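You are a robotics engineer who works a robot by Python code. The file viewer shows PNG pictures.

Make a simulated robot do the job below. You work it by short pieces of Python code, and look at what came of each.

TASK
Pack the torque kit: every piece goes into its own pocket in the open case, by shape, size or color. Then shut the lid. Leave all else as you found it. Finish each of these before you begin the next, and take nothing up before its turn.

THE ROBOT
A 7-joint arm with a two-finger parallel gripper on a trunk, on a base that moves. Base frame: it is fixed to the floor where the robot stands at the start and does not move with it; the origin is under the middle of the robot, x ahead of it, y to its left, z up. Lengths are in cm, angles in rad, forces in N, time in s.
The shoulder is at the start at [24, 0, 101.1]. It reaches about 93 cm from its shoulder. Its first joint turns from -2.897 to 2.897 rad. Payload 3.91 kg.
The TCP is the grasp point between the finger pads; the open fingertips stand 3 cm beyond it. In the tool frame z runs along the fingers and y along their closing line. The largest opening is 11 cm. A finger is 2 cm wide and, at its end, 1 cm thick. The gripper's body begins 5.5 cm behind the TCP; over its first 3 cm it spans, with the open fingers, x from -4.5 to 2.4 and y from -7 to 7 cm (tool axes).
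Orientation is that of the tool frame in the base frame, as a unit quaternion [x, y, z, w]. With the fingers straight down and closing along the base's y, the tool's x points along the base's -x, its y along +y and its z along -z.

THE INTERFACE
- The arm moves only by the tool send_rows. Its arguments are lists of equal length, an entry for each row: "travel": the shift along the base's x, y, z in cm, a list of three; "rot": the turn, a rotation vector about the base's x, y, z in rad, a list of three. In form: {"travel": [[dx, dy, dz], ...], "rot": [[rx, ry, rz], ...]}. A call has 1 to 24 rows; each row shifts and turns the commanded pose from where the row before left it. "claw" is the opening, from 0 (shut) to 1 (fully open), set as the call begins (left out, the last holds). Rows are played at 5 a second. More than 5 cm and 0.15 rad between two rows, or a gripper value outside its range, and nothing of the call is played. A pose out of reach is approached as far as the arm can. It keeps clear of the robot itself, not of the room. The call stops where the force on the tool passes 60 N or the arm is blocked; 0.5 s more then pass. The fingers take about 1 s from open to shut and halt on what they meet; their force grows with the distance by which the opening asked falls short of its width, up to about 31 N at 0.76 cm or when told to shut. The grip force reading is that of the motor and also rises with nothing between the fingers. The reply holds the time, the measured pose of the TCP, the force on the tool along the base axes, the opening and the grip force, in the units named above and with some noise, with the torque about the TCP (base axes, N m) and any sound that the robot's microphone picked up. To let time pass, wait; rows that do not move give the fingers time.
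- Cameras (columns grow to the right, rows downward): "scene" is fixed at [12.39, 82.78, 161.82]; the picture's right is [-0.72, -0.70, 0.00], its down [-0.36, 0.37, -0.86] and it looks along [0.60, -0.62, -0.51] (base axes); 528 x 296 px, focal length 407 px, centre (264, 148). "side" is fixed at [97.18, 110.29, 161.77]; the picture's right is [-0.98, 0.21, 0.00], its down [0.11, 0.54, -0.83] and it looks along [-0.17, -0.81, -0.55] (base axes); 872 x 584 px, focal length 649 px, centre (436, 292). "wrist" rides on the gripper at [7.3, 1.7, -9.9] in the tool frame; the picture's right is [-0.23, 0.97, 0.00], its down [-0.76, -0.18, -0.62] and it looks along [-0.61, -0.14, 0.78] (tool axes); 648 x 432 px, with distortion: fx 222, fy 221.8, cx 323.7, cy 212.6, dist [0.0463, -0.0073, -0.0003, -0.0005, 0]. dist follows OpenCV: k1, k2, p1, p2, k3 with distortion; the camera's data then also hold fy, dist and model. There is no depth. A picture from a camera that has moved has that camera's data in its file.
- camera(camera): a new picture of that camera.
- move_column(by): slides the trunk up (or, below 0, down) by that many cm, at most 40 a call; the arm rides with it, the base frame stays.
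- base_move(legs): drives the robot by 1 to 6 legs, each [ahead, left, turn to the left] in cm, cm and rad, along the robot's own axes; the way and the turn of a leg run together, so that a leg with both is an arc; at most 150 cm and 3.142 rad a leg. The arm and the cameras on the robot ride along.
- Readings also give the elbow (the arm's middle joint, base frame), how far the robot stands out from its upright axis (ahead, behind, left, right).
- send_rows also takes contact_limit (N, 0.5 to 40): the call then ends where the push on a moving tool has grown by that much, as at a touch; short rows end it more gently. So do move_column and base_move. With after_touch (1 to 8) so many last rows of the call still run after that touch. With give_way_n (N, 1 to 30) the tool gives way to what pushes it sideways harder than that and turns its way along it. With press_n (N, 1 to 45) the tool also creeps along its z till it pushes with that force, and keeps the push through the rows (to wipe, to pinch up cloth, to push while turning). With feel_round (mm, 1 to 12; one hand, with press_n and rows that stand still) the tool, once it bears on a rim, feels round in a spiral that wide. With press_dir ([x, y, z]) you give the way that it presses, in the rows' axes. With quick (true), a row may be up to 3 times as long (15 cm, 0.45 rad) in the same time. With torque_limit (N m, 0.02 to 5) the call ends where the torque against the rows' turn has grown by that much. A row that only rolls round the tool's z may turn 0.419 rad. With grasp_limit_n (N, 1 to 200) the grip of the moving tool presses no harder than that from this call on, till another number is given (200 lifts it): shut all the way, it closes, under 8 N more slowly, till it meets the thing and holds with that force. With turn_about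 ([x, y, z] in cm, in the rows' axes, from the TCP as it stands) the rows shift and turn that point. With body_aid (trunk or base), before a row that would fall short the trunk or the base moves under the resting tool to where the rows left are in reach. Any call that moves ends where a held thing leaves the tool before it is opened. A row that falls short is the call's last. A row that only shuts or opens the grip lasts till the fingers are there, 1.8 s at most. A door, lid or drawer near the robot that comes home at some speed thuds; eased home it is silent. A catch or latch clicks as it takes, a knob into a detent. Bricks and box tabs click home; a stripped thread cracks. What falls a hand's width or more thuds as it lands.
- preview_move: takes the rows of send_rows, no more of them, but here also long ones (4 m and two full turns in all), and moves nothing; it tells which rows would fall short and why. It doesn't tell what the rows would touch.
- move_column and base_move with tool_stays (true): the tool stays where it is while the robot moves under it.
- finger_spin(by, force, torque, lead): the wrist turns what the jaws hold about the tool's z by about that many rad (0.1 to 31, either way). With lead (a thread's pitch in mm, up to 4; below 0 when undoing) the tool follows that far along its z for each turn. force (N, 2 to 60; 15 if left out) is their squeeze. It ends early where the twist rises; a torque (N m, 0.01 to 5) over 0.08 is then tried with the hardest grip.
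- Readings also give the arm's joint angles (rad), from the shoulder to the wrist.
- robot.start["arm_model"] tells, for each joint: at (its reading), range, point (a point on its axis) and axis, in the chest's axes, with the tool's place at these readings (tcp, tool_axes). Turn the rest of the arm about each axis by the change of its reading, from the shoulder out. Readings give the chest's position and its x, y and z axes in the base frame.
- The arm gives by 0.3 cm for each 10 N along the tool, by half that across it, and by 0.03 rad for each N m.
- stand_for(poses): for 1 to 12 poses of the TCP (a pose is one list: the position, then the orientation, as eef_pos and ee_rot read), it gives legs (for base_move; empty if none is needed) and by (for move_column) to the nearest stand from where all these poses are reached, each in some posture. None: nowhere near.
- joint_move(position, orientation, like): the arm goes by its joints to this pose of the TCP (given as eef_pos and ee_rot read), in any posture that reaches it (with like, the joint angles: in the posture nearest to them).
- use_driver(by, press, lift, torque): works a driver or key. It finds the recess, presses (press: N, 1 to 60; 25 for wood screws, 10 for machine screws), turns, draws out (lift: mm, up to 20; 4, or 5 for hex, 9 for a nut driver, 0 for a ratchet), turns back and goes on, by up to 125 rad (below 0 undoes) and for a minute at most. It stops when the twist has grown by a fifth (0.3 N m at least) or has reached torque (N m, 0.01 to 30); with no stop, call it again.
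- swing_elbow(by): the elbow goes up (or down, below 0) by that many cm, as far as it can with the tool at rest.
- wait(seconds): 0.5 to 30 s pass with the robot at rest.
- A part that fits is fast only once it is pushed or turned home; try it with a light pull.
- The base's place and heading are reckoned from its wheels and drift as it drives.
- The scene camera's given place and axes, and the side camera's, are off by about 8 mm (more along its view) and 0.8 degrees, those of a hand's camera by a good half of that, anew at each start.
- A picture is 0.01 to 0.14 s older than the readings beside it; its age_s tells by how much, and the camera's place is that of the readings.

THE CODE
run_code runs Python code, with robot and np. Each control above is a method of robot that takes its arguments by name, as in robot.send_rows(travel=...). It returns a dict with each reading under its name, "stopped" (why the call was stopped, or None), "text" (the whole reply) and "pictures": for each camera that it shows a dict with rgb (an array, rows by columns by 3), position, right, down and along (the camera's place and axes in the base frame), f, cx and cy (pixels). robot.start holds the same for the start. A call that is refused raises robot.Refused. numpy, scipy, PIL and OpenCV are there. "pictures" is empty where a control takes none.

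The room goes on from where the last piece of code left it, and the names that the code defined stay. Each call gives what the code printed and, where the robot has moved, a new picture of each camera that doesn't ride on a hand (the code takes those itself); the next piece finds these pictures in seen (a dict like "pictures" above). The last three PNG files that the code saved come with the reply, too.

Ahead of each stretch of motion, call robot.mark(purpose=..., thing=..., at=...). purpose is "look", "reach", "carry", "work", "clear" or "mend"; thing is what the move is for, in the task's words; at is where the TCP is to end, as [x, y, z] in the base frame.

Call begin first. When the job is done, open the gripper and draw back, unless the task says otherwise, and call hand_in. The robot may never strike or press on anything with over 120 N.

Request:
begin()

```text
The code runs in /workdir/runs/start0.
time: 0.0
eef_pos: [26.41, 33.62, 119.03]
ee_rot: [0.0, 1.0, 0.0, 0.0]
force: [-0.1, 1.0, -0.1]
ft_torque: [0.0, 0.0, -0.03]
gripper_width: 11.0
gripper_force: 0.1
joint angles: [-0.365, 2.129, -0.883, 1.766, -0.808, 2.009, -0.628]
elbow: [50.57, 13.06, 122.12]
trunk travel left (down, up): [-52.6, 15.6]
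robot x, y, heading: [0.08, 0.17, 0.003]
stands out: [57.7, 34.0, 40.6, 34.0]
chest position: [14.03, -0.01, 101.04]
chest axes: [[1.0, 0.0, 0.0], [0.0, 1.0, 0.0], [0.0, 0.0, 1.0]]
at 0 s; pictures: scene, side
```

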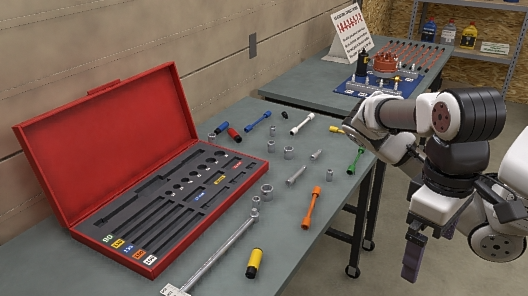

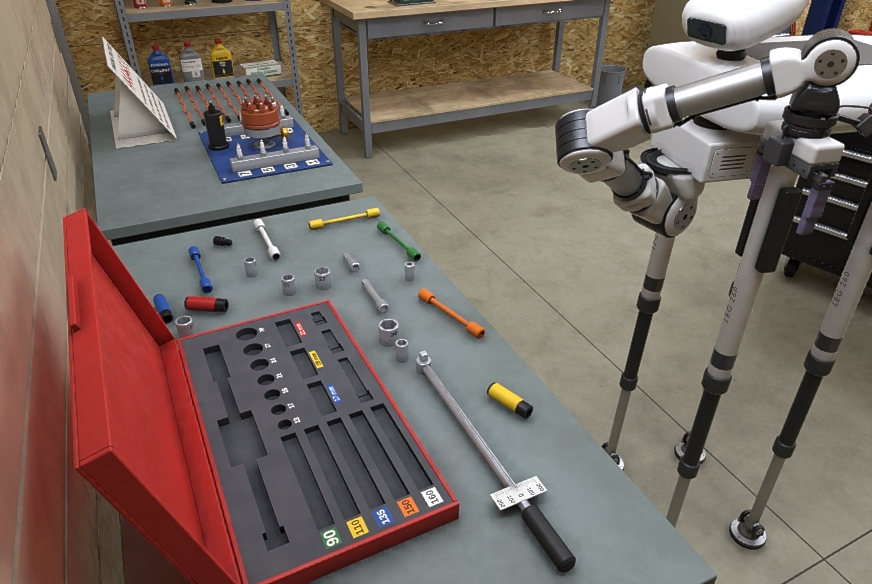

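```python
import cv2, json
from PIL import Image
print(robot.start.keys())
print(robot.start['arm_model'])
P0 = robot.start['pictures']
for k,v in P0.items():
    print(k, {a:b for a,b in v.items() if a!='rgb'})
def save(name, rgb, box=None, s=1):
    im = rgb
    if box: im = im[box[1]:box[3], box[0]:box[2]]
    im = cv2.resize(np.ascontiguousarray(im), None, fx=s, fy=s, interpolation=cv2.INTER_CUBIC)
    Image.fromarray(im).save(name)
save('a.png', P0['side']['rgb'], (130,190,610,584), 3)
save('b.png', P0['scene']['rgb'], (0,40,400,296), 3.5)
w = robot.camera(camera='wrist')
print(w.keys())
W0 = w['pictures']['wrist']
print({a:b for a,b in W0.items() if a!='rgb'})
save('c.png', W0['rgb'], None, 2)
```

```text
dict_keys(['stopped', 'text', 'time', 'eef_pos', 'ee_rot', 'force', 'ft_torque', 'gripper_width', 'gripper_force', 'joint angles', 'elbow', 'trunk travel left (down, up)', 'robot x, y, heading', 'stands out', 'chest position', 'chest axes', 'pictures', 'arm_model'])
{'at': [-0.3646, 2.12983, -0.88314, 1.76645, -0.80896, 2.00922, -0.62797], 'range': [[-2.86234, 2.86234], [-1.15192, 2.16421], [-2.56563, 2.56563], [0.03491, 2.56563], [-2.86234, 2.86234], [-2.00713, 2.00713], [-3.00197, 3.00197]], 'point': [[10.0, 0.0, 10.0], [10.0, 0.0, 0.0], [18.55, 3.26, 5.73], [36.43, 13.0, 20.99], [30.33, 20.59, 28.09], [12.39, 33.61, 38.49], [12.39, 33.61, 31.49]], 'axis': [[0.0, 0.0, -1.0], [0.3565, -0.9343, 0.0], [0.7921, 0.3023, 0.5303], [-0.1566, -0.7391, 0.6552], [-0.7327, 0.5318, 0.4247], [-0.5873, -0.8093, 0.0002], [-0.0003, 0.0, -1.0]], 'slides': [False, False, False, False, False, False, False], 'tcp': [12.39, 33.61, 17.99], 'tool_axes': [[-1.0, -0.0003, 0.0003], [-0.0003, 1.0, 0.0], [-0.0003, 0.0, -1.0]]}
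scene {'position': array([ 12.39,  82.78, 161.82]), 'right': array([-0.718 , -0.6961,  0.    ]), 'down': array([-0.3568,  0.368 , -0.8586]), 'along': array([ 0.5977, -0.6165, -0.5126]), 'f': 406.6, 'cx': 264.0, 'cy': 148.0, 'age_s': 0.021}
wrist {'position': array([ 19.04,  35.29, 128.99]), 'right': array([2.263e-01, 9.741e-01, 4.000e-04]), 'down': array([ 0.7611, -0.1771,  0.624 ]), 'along': array([ 0.6079, -0.1409, -0.7814]), 'f': 222.0, 'cx': 323.7, 'cy': 212.6, 'fy': 221.8, 'dist': array([ 0.0463, -0.0073, -0.0003, -0.0005,  0.    ]), 'model': 'radial', 'age_s': 0.026}
side {'position': array([ 97.18, 110.29, 161.77]), 'right': array([-0.9784,  0.2068,  0.    ]), 'down': array([ 0.1147,  0.5429, -0.8319]), 'along': array([-0.172 , -0.814 , -0.5549]), 'f': 648.8, 'cx': 436.0, 'cy': 292.0, 'age_s': 0.052}
dict_keys(['stopped', 'text', 'taken', 'pictures'])
{'position': array([ 19.04,  35.29, 128.99]), 'right': array([2.263e-01, 9.741e-01, 4.000e-04]), 'down': array([ 0.7611, -0.1771,  0.624 ]), 'along': array([ 0.6079, -0.1409, -0.7814]), 'f': 222.0, 'cx': 323.7, 'cy': 212.6, 'fy': 221.8, 'dist': array([ 0.0463, -0.0073, -0.0003, -0.0005,  0.    ]), 'model': 'radial', 'age_s': 0.026}
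at 0 s; pictures: a.png, b.png, c.png
```

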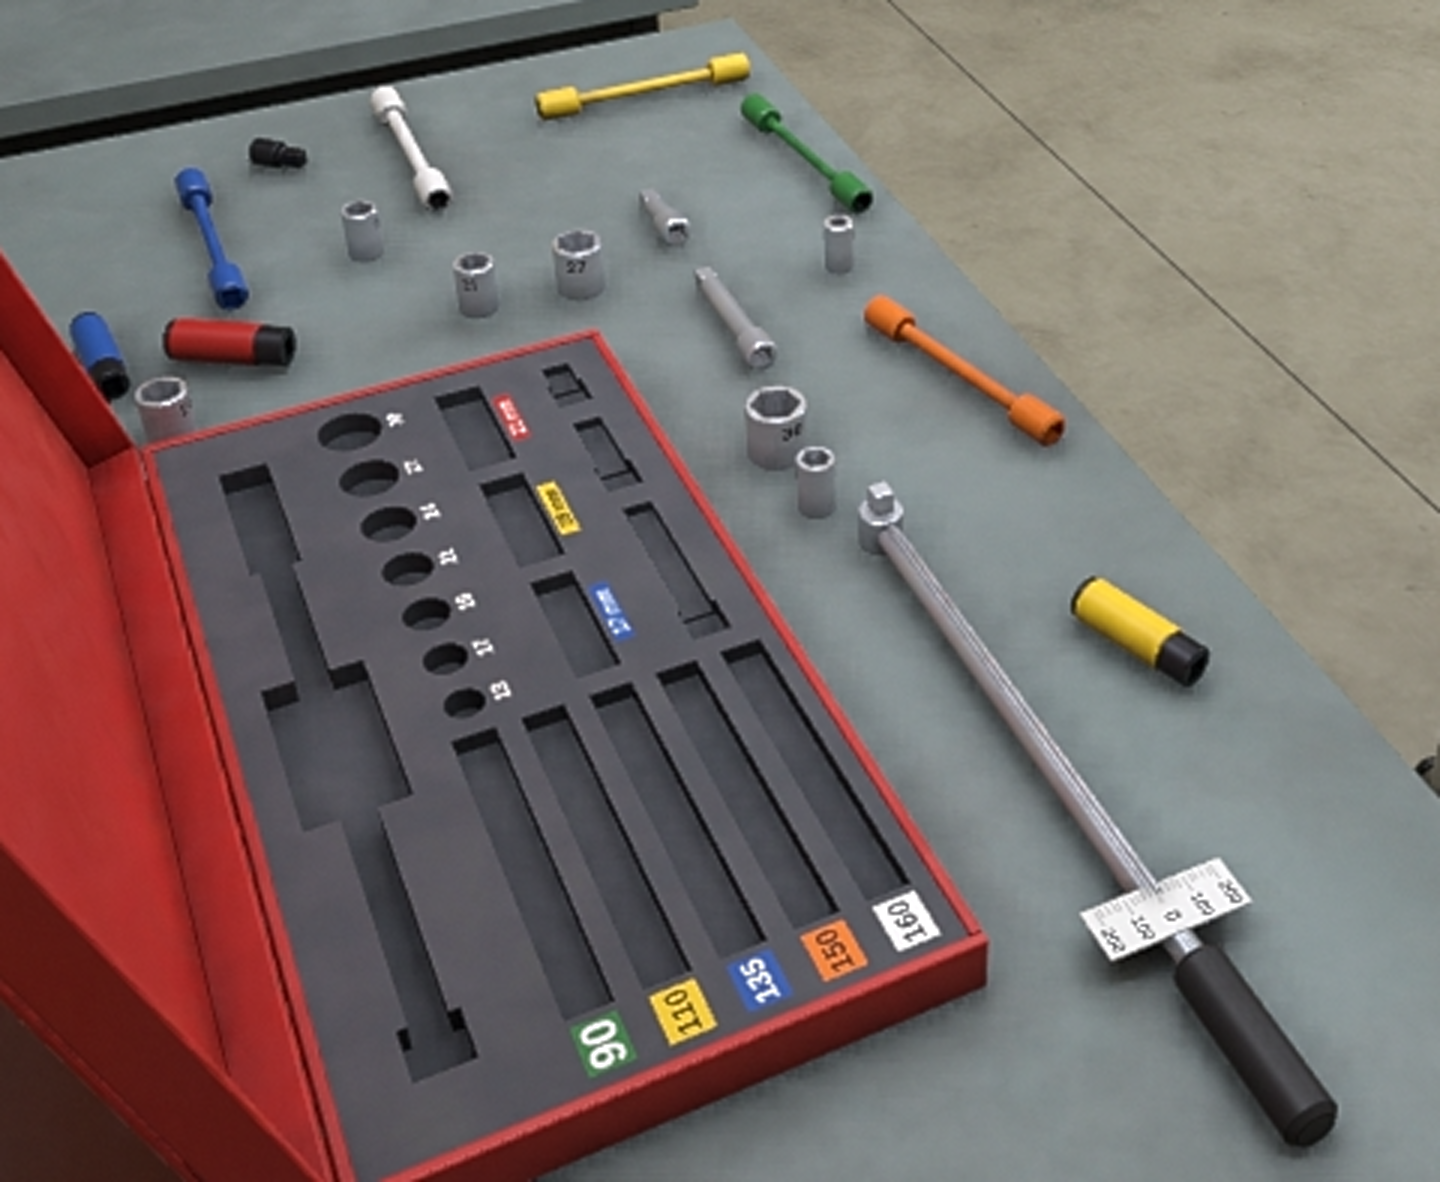

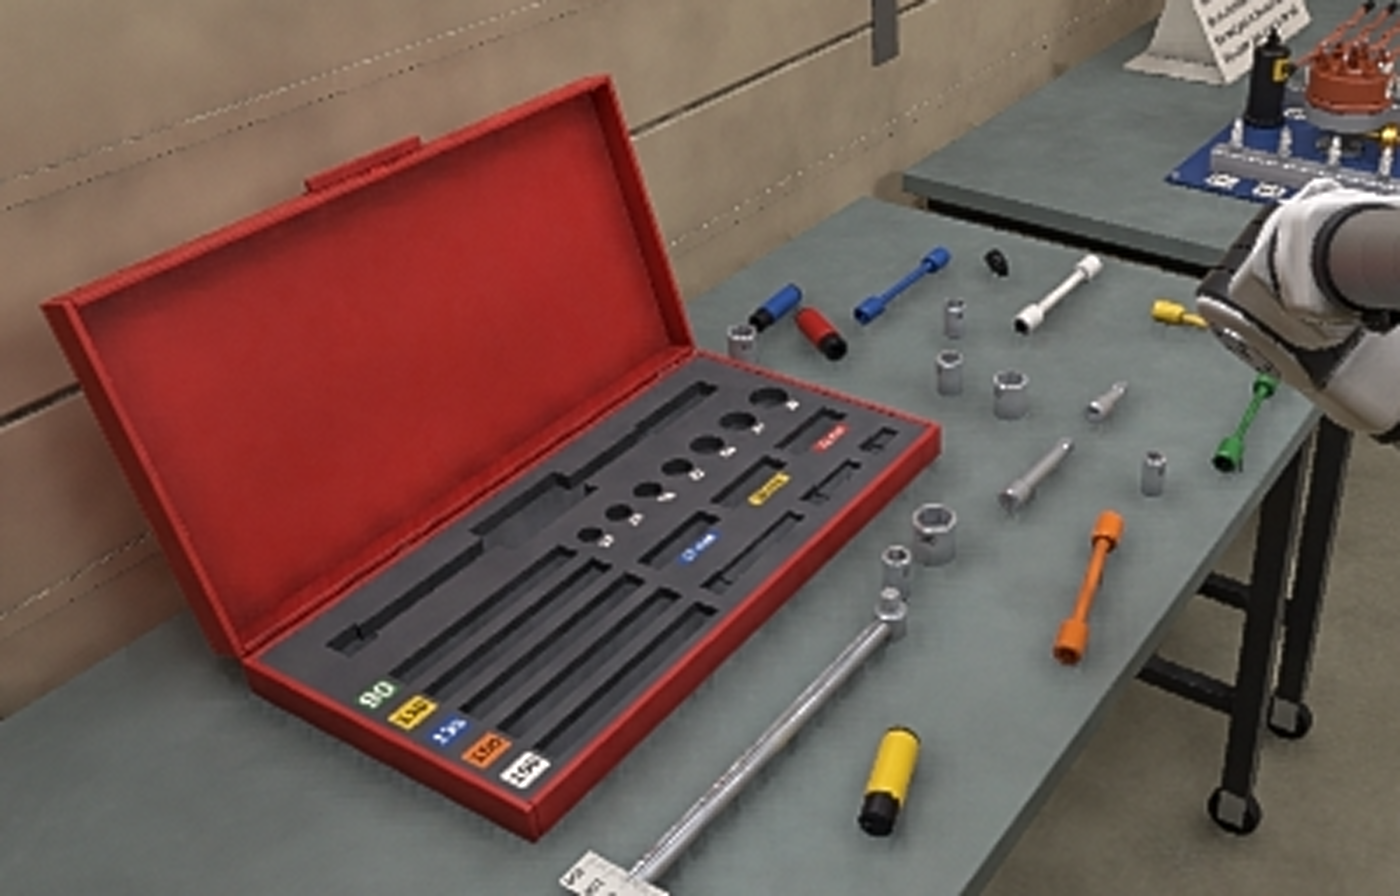

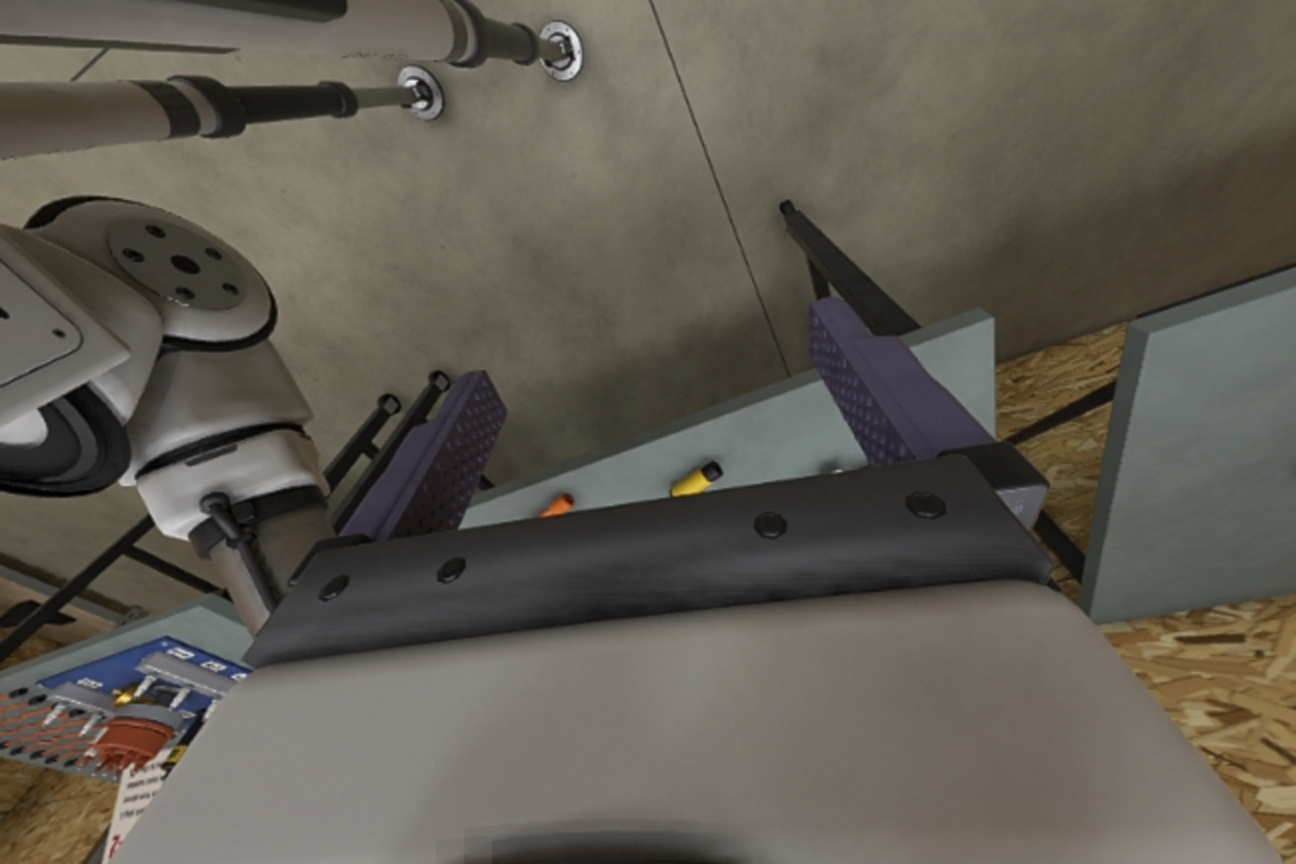

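```python
def avgpic(cam, n=8):
    ps=[robot.camera(camera=cam)['pictures'][cam] for _ in range(n)]
    p=dict(ps[-1]); p['rgb']=np.clip(np.mean([q['rgb'].astype(float) for q in ps],0)+.5,0,255).astype(np.uint8)
    return p
S0=avgpic('side',10); C0=avgpic('scene',10)
def grid(name,p,box,s,step=10,gamma=1.0,marks=None,lines=None):
    im=p['rgb'] if isinstance(p,dict) else p
    x0,y0,x1,y1=box
    M=np.array([[s,0,(-x0+0.5)*s-0.5],[0,s,(-y0+0.5)*s-0.5]],float)
    im=cv2.warpAffine(im,M,(int((x1-x0)*s),int((y1-y0)*s)),flags=cv2.INTER_CUBIC)
    if gamma!=1: im=(255*(im/255.)**gamma).astype(np.uint8)
    im=np.ascontiguousarray(im)
    f=lambda u,v:(int(round((u-x0+.5)*s-.5)),int(round((v-y0+.5)*s-.5)))
    if step:
        for u in range((x0//step+1)*step,x1,step):
            X,_=f(u,0); cv2.line(im,(X,0),(X,8),(255,255,0),1)
            if u%(2*step)==0: cv2.putText(im,str(u),(X-12,20),0,.4,(255,255,0),1)
        for v in range((y0//step+1)*step,y1,step):
            _,Y=f(0,v); cv2.line(im,(0,Y),(8,Y),(255,255,0),1)
            if v%(2*step)==0: cv2.putText(im,str(v),(10,Y+4),0,.4,(255,255,0),1)
    for m in (marks if marks is not None else []):
        cv2.drawMarker(im,f(m[0],m[1]),(0,255,255),cv2.MARKER_CROSS,9,1)
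    for L in (lines if lines is not None else []):
        cv2.polylines(im,[np.array([f(*q) for q in L],np.int32)],False,(0,255,0),1,cv2.LINE_AA)
    Image.fromarray(im).save(name)
grid('a.png',S0,(140,195,380,375),6,gamma=.8)
grid('b.png',S0,(170,280,470,584),4,gamma=.7)
grid('c.png',C0,(160,90,380,240),6,gamma=.8)
```

```text
at 0 s; pictures: a.png, b.png, c.png
```

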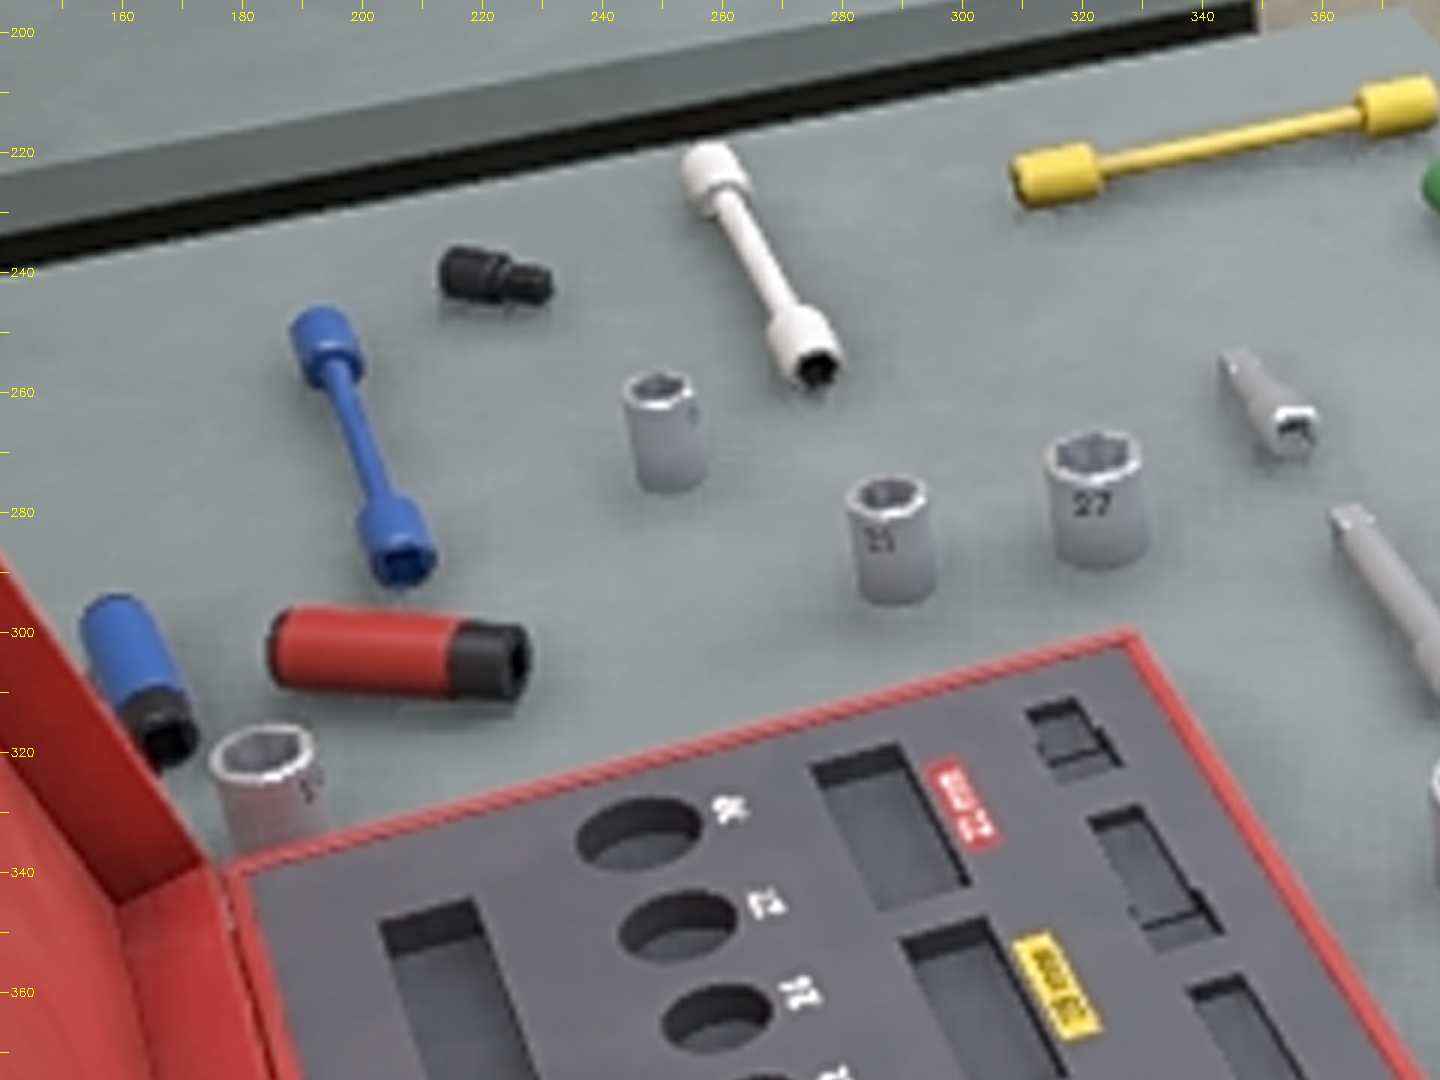

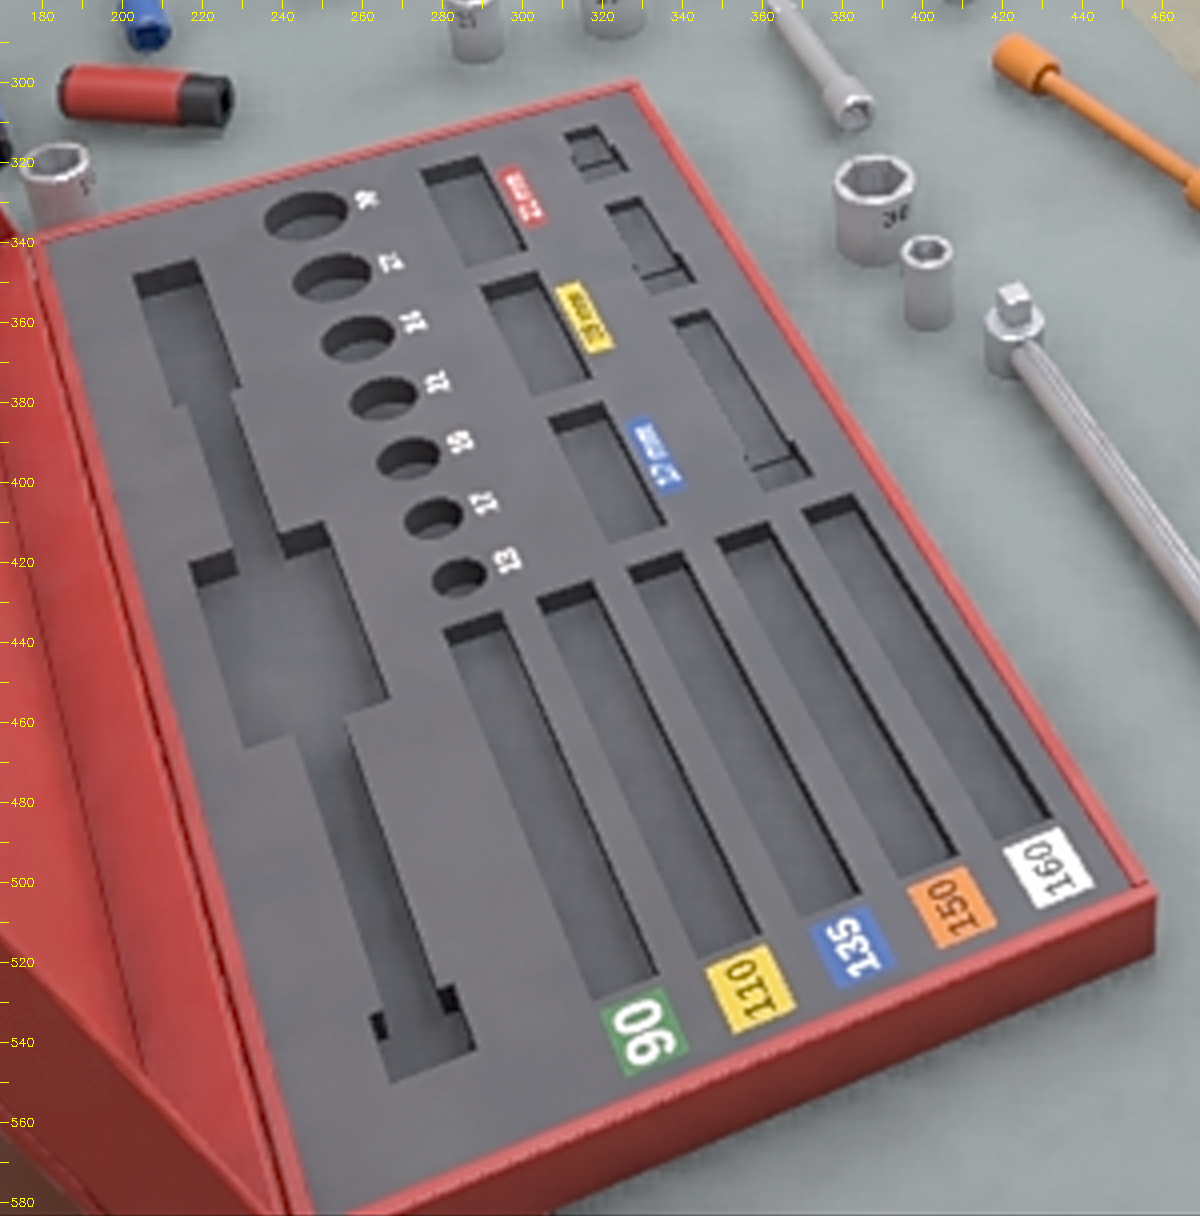

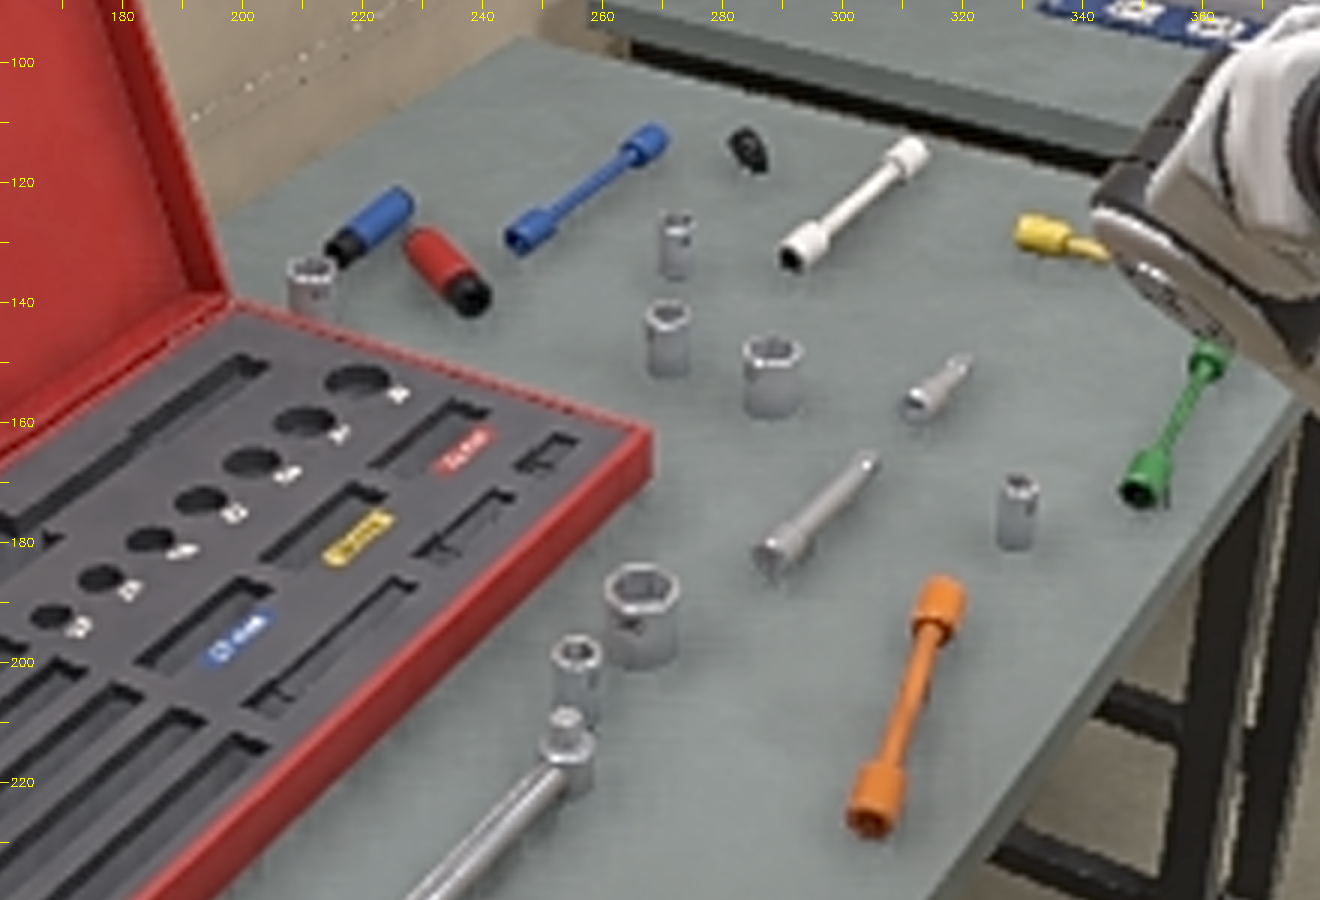

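```python
from scipy.spatial.transform import Rotation as Rot
from scipy.optimize import least_squares
def Z(X,Y,x0,y0,s): return np.array([x0+(X+.5)/s-.5,y0+(Y+.5)/s-.5])
def KD(p):
    K=np.array([[p['f'],0,p['cx']],[0,p.get('fy',p['f']),p['cy']],[0,0,1.]])
    return K,np.array(p.get('dist',np.zeros(5)),float)
def Rc(p):
    M=np.array([p['right'],p['down'],p['along']],float); U,_,V=np.linalg.svd(M); return U@V
def ray(p,uv):
    K,D=KD(p)
    n=cv2.undistortPointsIter(np.array(uv,float).reshape(-1,1,2),K,D,None,None,(3,50,1e-9)).reshape(-1,2)
    d=np.c_[n,np.ones(len(n))]@Rc(p)
    d/=np.linalg.norm(d,axis=1)[:,None]
    return d[0] if np.ndim(uv)==1 else d
def proj(p,X):
    K,D=KD(p); X=np.array(X,float); c=(X.reshape(-1,3)-p['position'])@Rc(p).T
    x=c[:,0]/c[:,2]; y=c[:,1]/c[:,2]; r2=x*x+y*y
    k=1+D[0]*r2+D[1]*r2**2+D[4]*r2**3
    xd=x*k+2*D[2]*x*y+D[3]*(r2+2*x*x); yd=y*k+D[2]*(r2+2*y*y)+2*D[3]*x*y
    o=np.c_[K[0,0]*xd+K[0,2],K[1,1]*yd+K[1,2]]
    return o[0] if X.ndim==1 else o
def onz(p,uv,z):
    d=ray(p,uv); o=np.array(p['position'])
    return o+d*((z-o[2])/d[...,2])[...,None] if d.ndim>1 else o+d*(z-o[2])/d[2]
def tri(obs):
    A=np.zeros((3,3));b=np.zeros(3)
    for p,uv in obs:
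        d=ray(p,uv);M=np.eye(3)-np.outer(d,d);A+=M;b+=M@p['position']
    X=np.linalg.solve(A,b); return X,[np.round(proj(p,X)-uv,1) for p,uv in obs]
sb=lambda X,Y:Z(X,Y,170,280,4); sa=lambda X,Y:Z(X,Y,140,195,6); cc=lambda X,Y:Z(X,Y,160,90,6)
cb=lambda X,Y:Z(X,Y,0,40,3.5)
corr={'cFR':(sb(636,82),cc(653,428)),'cFL':(sb(38,236),cc(228,297)),'cNR':(sb(1157,893),cb(537,808)),
'h30':(sb(306,216),cc(358,380)),'h27':(sb(332,277),cc(305,421)),'h24':(sb(358,338),cc(253,462)),'h21':(sb(384,397),cc(201,500)),
'h19':(sb(408,457),cc(151,539)),'h17':(sb(434,517),cc(101,578)),'h13':(sb(459,577),cc(52,617)),
'l21':(sb(521,196),cc(463,451)),'l19':(sb(584,317),cc(358,537)),'l17':(sb(655,455),cc(238,638)),
'l90':(sb(644,1032),cb(377,694)),'l110':(sb(750,989),cb(412,713)),'l135':(sb(852,946),cb(450,731)),'l150':(sb(951,907),cb(487,750)),'l160':(sb(1048,867),cb(525,770)),
's30':(sb(875,178),cc(642,582)),'s17':(sb(927,250),cc(577,651)),'s27':(sa(1093,453),cc(773,351)),'s21':(sa(887,493),cc(669,313)),'s19':(sa(659,387),cc(677,220)),'s24':(sa(262,750),cc(311,269)),
's13':(Z(839,221,130,190,3),cc(1020,484)),
'lidFar':(np.array([85,209.]),cb(608,75)),'lidNear':(np.array([76,470.]),cb(44,303))}
for k,(a,b) in corr.items():
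    X,e=tri([(S0,a),(C0,b)]); print(k,np.round(X,1),e)
grid('a.png',S0,(40,190,280,584),3,gamma=.8)
grid('b.png',S0,(330,190,600,584),3,gamma=.8)
grid('c.png',C0,(0,50,280,296),5,gamma=.7)
```

```text
cFR [96.  -5.7 83.8] [array([0., 0.]), array([ 0., -0.])]
cFL [125.2   3.1  84.8] [array([0. , 0.1]), array([ 0. , -0.1])]
cNR [81.3 51.1 84.3] [array([-0.1, -0.3]), array([-0.1,  0.2])]
h30 [112.7   2.8  83.8] [array([0.1, 0.4]), array([ 0.1, -0.2])]
h27 [111.4   8.1  83.9] [array([0.1, 0.4]), array([ 0.1, -0.2])]
h24 [110.1  13.1  83.9] [array([0.2, 0.5]), array([ 0.1, -0.3])]
h21 [108.8  17.7  84.1] [array([0.2, 0.5]), array([ 0.1, -0.2])]
h19 [107.8  22.   84.1] [array([0.2, 0.5]), array([ 0.1, -0.3])]
h17 [106.7  26.   84.2] [array([0.2, 0.5]), array([ 0.1, -0.3])]
h13 [105.7  29.8  84.2] [array([0.2, 0.6]), array([ 0.1, -0.3])]
l21 [102.3   3.7  84. ] [array([0.3, 0.9]), array([ 0.1, -0.5])]
l19 [99.7 13.9 84.1] [array([0.1, 0.4]), array([ 0.1, -0.3])]
l17 [97.2 24.2 84.2] [array([0.2, 0.6]), array([ 0.1, -0.4])]
l90 [99.9 53.4 84.6] [array([0.1, 0.3]), array([ 0.1, -0.2])]
l110 [96.1 52.5 84.6] [array([0.3, 0.7]), array([ 0.2, -0.4])]
l135 [92.4 51.4 84.5] [array([0.3, 0.8]), array([ 0.2, -0.4])]
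l150 [88.7 50.5 84.5] [array([0.3, 0.8]), array([ 0.2, -0.4])]
l160 [84.9 49.6 84.6] [array([0.5, 1.1]), array([ 0.3, -0.6])]
s30 [85.   6.7 84.8] [array([0.1, 0.2]), array([ 0. , -0.1])]
s17 [83.4 13.1 84.7] [array([0.3, 0.8]), array([ 0.2, -0.5])]
s27 [ 96.6 -17.3  84.2] [array([0.3, 1. ]), array([ 0.1, -0.6])]
s21 [104.3 -16.   84.3] [array([0.2, 0.7]), array([ 0.1, -0.4])]
s19 [112.8 -25.8  84.1] [array([0.2, 0.7]), array([ 0.1, -0.4])]
s24 [125.2  -3.8  84.3] [array([0.3, 0.8]), array([ 0.1, -0.4])]
s13 [ 76.7 -15.9  84.2] [array([0.3, 1.1]), array([ 0.2, -0.7])]
lidFar [133.7   4.2 114. ] [array([0. , 0.1]), array([ 0., -0.])]
lidNear [122.2  61.7 113.3] [array([-0.8, -2.6]), array([-0.4,  0.9])]
at 0 s; pictures: a.png, b.png, c.png
```

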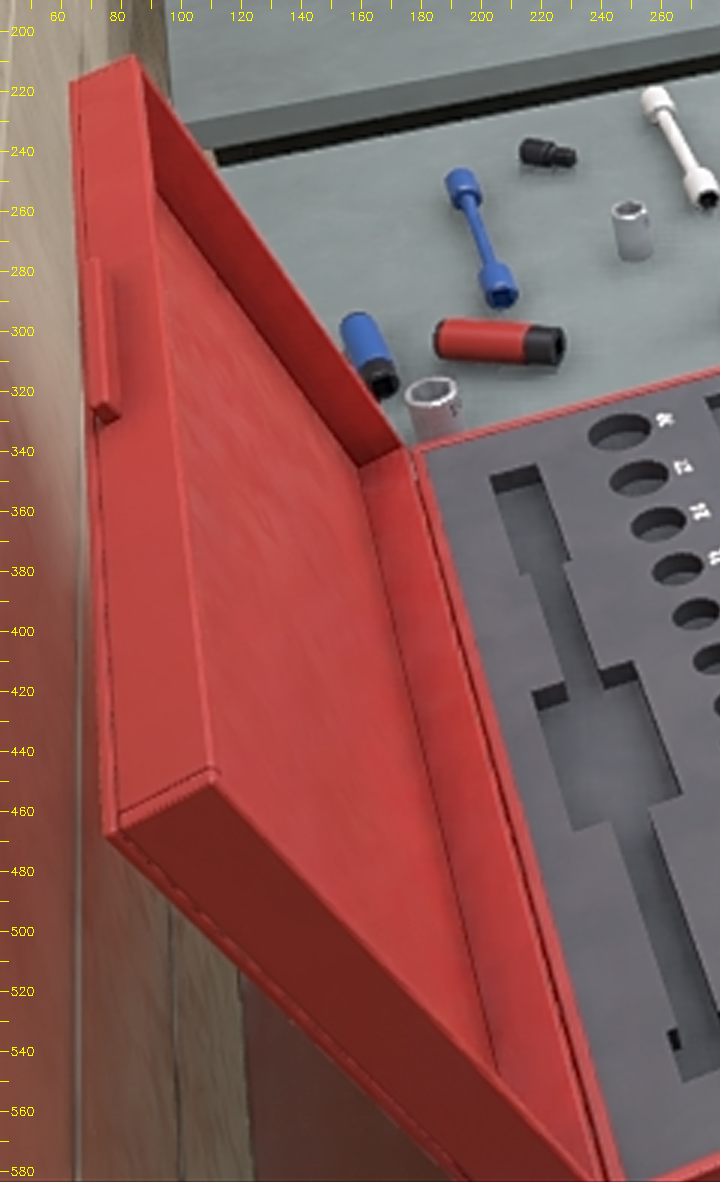

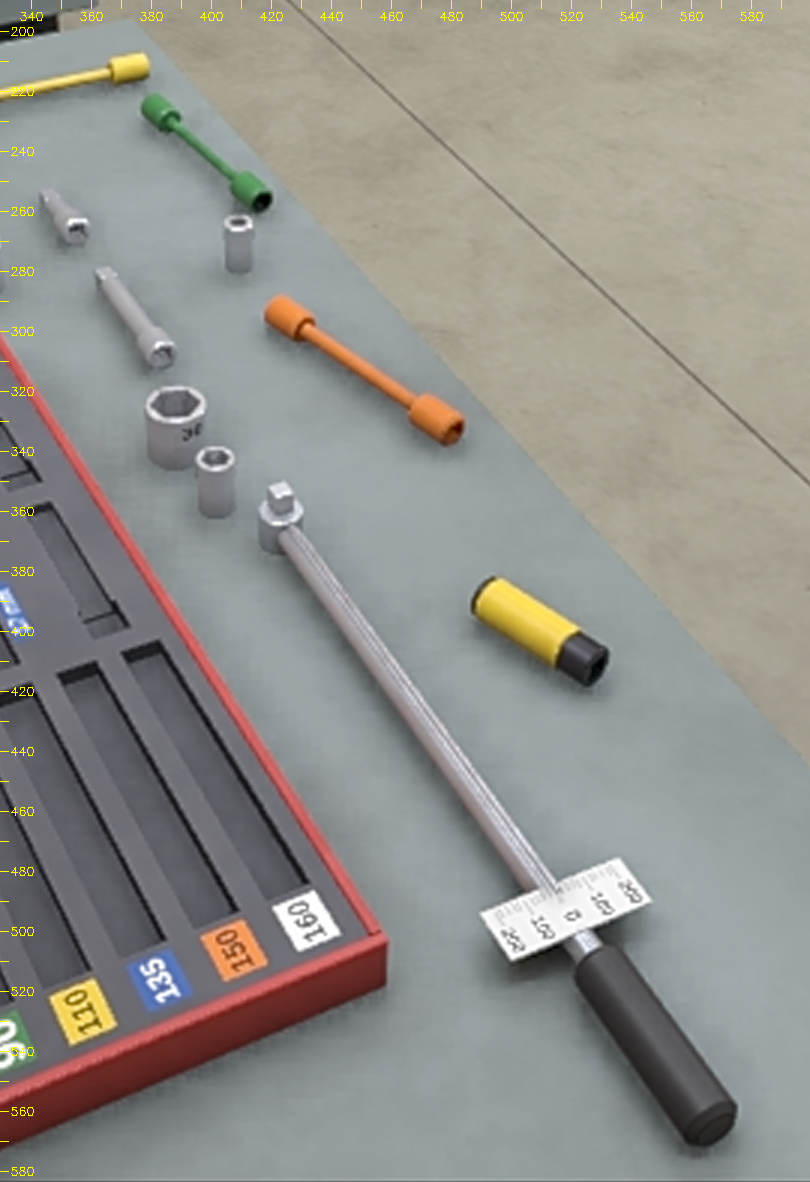

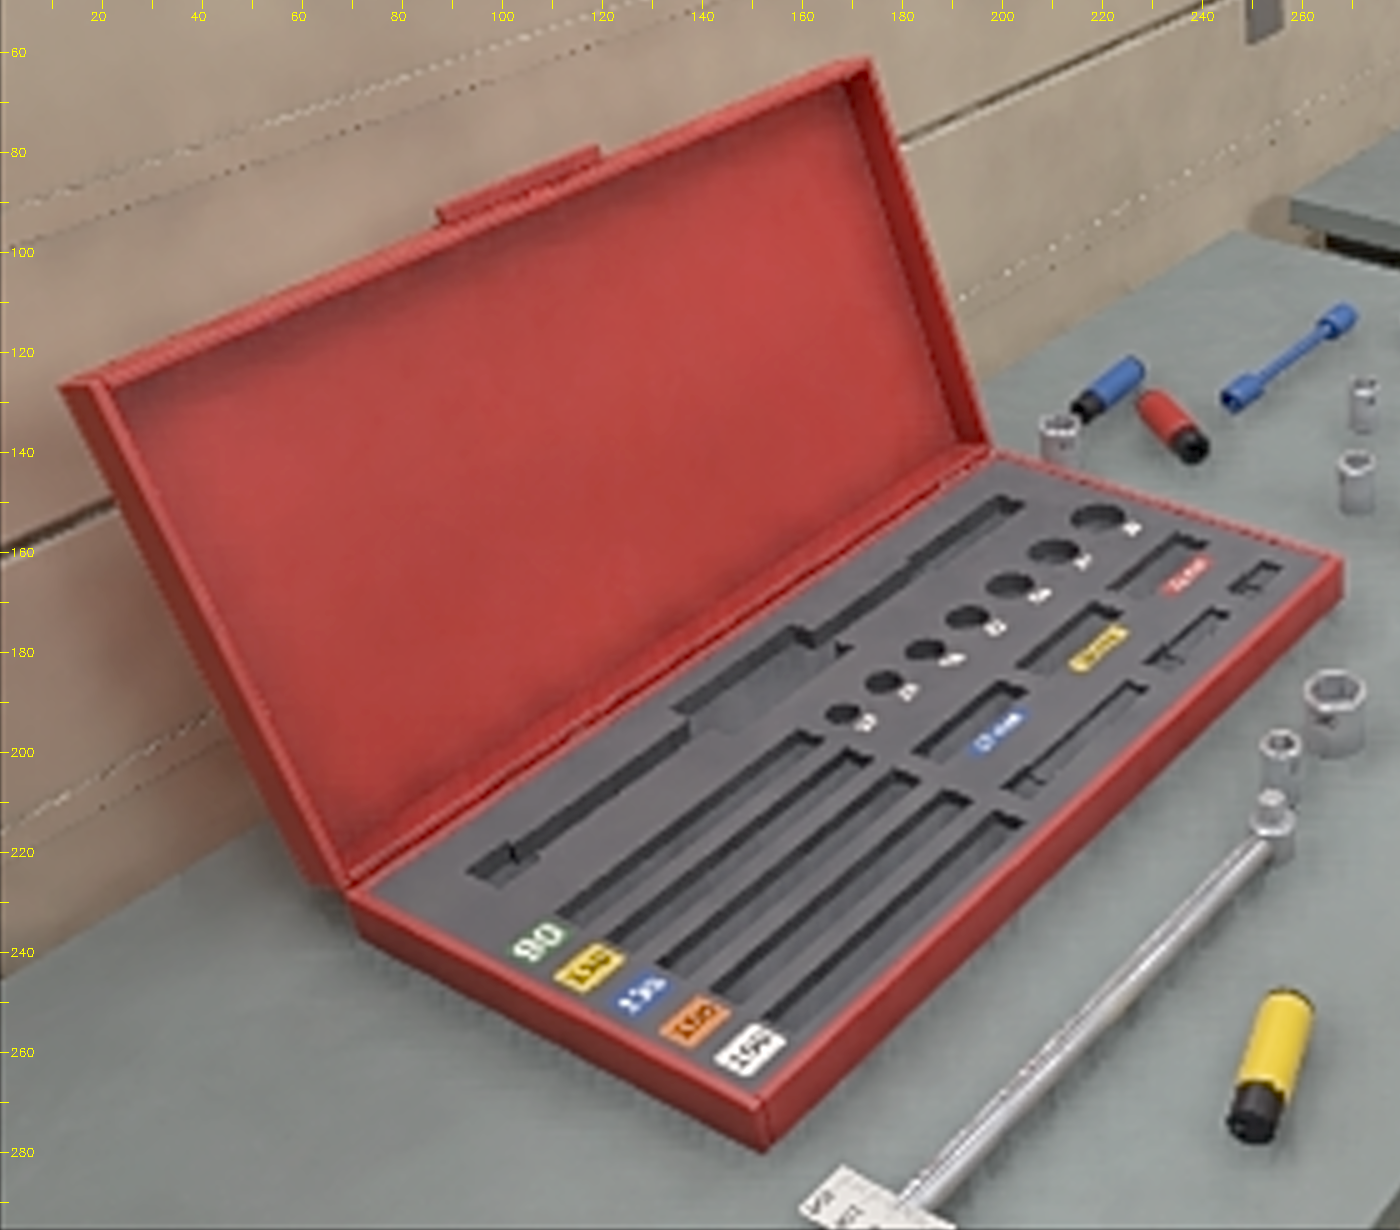

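```python
def adj(p,d):
    q=dict(p); R=Rot.from_rotvec(d[3:6]).as_matrix(); M=Rc(p)@R.T
    q['position']=np.array(p['position'])+d[:3]; q['right'],q['down'],q['along']=M; return q
keys=[k for k in corr if k not in('lidNear',)]
flat=[k for k in keys if k[0] in 'hl' and not k.startswith('lid')]
X0=np.array([tri([(S0,corr[k][0]),(C0,corr[k][1])])[0] for k in keys])
def res(x):
    s=adj(S0,x[:6]);c=adj(C0,x[6:12]);X=x[13:].reshape(-1,3).copy()
    r=[x[:3]/.6,x[3:6]/.008,x[6:9]/.6,x[9:12]/.008]
    r.append(((proj(s,X)-np.array([corr[k][0] for k in keys]))/.3).ravel())
    r.append(((proj(c,X)-np.array([corr[k][1] for k in keys]))/.3).ravel())
    r.append(np.array([(X[keys.index(k),2]-x[12])/.02 for k in flat]))
    return np.concatenate(r)
o=least_squares(res,np.r_[np.zeros(12),84,X0.ravel()],loss='soft_l1')
print(o.x[:13].round(4)); S1=adj(S0,o.x[:6]); C1=adj(C0,o.x[6:12]); XA=dict(zip(keys,o.x[13:].reshape(-1,3)))
for k in keys: print(k,XA[k].round(2))
sB=lambda X,Y:Z(X,Y,330,190,3); cC=lambda X,Y:Z(X,Y,0,50,5)
print('case bottom NR',tri([(S1,sb(1155,951)),(C1,cC(766,1152))]))
zt=80.3
for n,uv in dict(far=(375,197),near=(717,580),mid=(545,389)).items(): print('edge',n,onz(S1,np.array(uv,float),zt).round(1))
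print('back corner',onz(C1,cC(1238,232),zt), onz(C1,cC(0,985),zt))
ends={'blueS':(sa(322,335),sa(405,566)),'whiteS':(sa(710,165),sa(817,366)),'yellowS':(sa(1018,181),sB(148,66)),'greenS':(sB(153,104),sB(262,200)),'orangeS':(sB(277,309),sB(453,429)),
'blueW':(sa(113,622),sa(166,738)),'redW':(sa(275,648),sa(521,661)),'yellowW':(sB(486,594),sB(596,669)),'adapter':(sa(445,272),sa(550,286)),'extS':(sa(1235,360),sa(1296,431)),'extL':(sB(104,275),sB(162,354)),'wrench':(sB(281,523),sB(710,1125))}
for k,(a,b) in ends.items():
    A=onz(S1,a,zt+1.3);B=onz(S1,b,zt+1.3); print(k,A.round(1),B.round(1),'mid',((A+B)/2).round(1),'L',np.linalg.norm(A-B).round(1),'ang',np.degrees(np.arctan2(*(B-A)[1::-1])).round(1))
Image.fromarray(cv2.resize(S0['rgb'],None,fx=1.7,fy=1.7,interpolation=cv2.INTER_CUBIC)).save('a.png')
Image.fromarray(cv2.resize(C0['rgb'],None,fx=2.7,fy=2.7,interpolation=cv2.INTER_CUBIC)).save('b.png')
```

```text
[-2.51000e-02  7.44000e-02  1.89700e-01 -3.40000e-03 -2.50000e-03
 -4.70000e-03  2.51000e-02 -7.44000e-02 -1.89700e-01 -7.10000e-03
 -2.60000e-03  3.00000e-03  8.50984e+01]
cFR [95.62 -5.13 84.97]
cFL [124.62   3.54  86.05]
cNR [81.18 50.96 84.63]
h30 [112.3    3.34  85.1 ]
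h27 [110.96   8.53  85.1 ]
h24 [109.7   13.41  85.1 ]
h21 [108.54  17.88  85.1 ]
h19 [107.5   22.11  85.1 ]
h17 [106.44  26.14  85.1 ]
h13 [105.48  29.93  85.1 ]
l21 [101.95   4.05  85.1 ]
l19 [99.47 14.13 85.1 ]
l17 [97.02 24.29 85.1 ]
l90 [99.77 53.21 85.1 ]
l110 [96.03 52.29 85.1 ]
l135 [92.31 51.27 85.1 ]
l150 [88.61 50.37 85.1 ]
l160 [84.87 49.44 85.1 ]
s30 [84.72  7.1  85.76]
s17 [83.18 13.41 85.75]
s27 [ 96.22 -16.49  85.59]
s21 [103.82 -15.19  85.69]
s19 [112.2  -24.84  85.7 ]
s24 [124.61  -3.24  85.69]
s13 [ 76.48 -15.1   85.61]
lidFar [132.96   4.93 115.05]
case bottom NR (array([81.31838478, 51.36270639, 81.9380514 ]), [array([-0.1, -0.3]), array([-0.1,  0.2])])
edge far [ 78.2 -63.1  80.3]
edge near [49.  67.6 80.3]
edge mid [58.5 26.2 80.3]
back corner [151.0477847  -47.65423779  80.3       ] [123.47289978  74.00965289  80.3       ]
blueS [126.8 -39.5  81.6] [122.1 -20.6  81.6] mid [124.4 -30.   81.6] L 19.5 ang 103.9
whiteS [111.2 -51.7  81.6] [106.7 -32.5  81.6] mid [109.  -42.1  81.6] L 19.7 ang 103.2
yellowS [ 97.9 -47.1  81.6] [ 78.7 -50.8  81.6] mid [ 88.3 -48.9  81.6] L 19.6 ang -169.2
greenS [ 79.3 -43.2  81.6] [ 73.  -24.6  81.6] mid [ 76.1 -33.9  81.6] L 19.6 ang 108.7
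orangeS [74.9 -8.6 81.6] [66.   8.5 81.6] mid [70.5 -0.  81.6] L 19.3 ang 117.4
blueW [132.3 -19.   81.6] [129.5 -10.9  81.6] mid [130.9 -14.9  81.6] L 8.6 ang 109.3
redW [126.3 -15.9  81.6] [117.5 -13.1  81.6] mid [121.9 -14.5  81.6] L 9.3 ang 162.4
yellowW [68.5 25.1 81.6] [64.1 32.7 81.6] mid [66.3 28.9 81.6] L 8.8 ang 120.3
adapter [122.2 -44.   81.6] [117.7 -41.8  81.6] mid [119.9 -42.9  81.6] L 5.0 ang 153.2
extS [ 90.  -29.2  81.6] [ 88.2 -23.1  81.6] mid [ 89.1 -26.2  81.6] L 6.4 ang 106.5
extL [ 86.9 -16.1  81.6] [84.1 -4.6 81.6] mid [ 85.5 -10.3  81.6] L 11.8 ang 103.8
wrench [79.4 15.8 81.6] [68.6 61.8 81.6] mid [74.  38.8 81.6] L 47.3 ang 103.2
at 0 s; pictures: a.png, b.png
```

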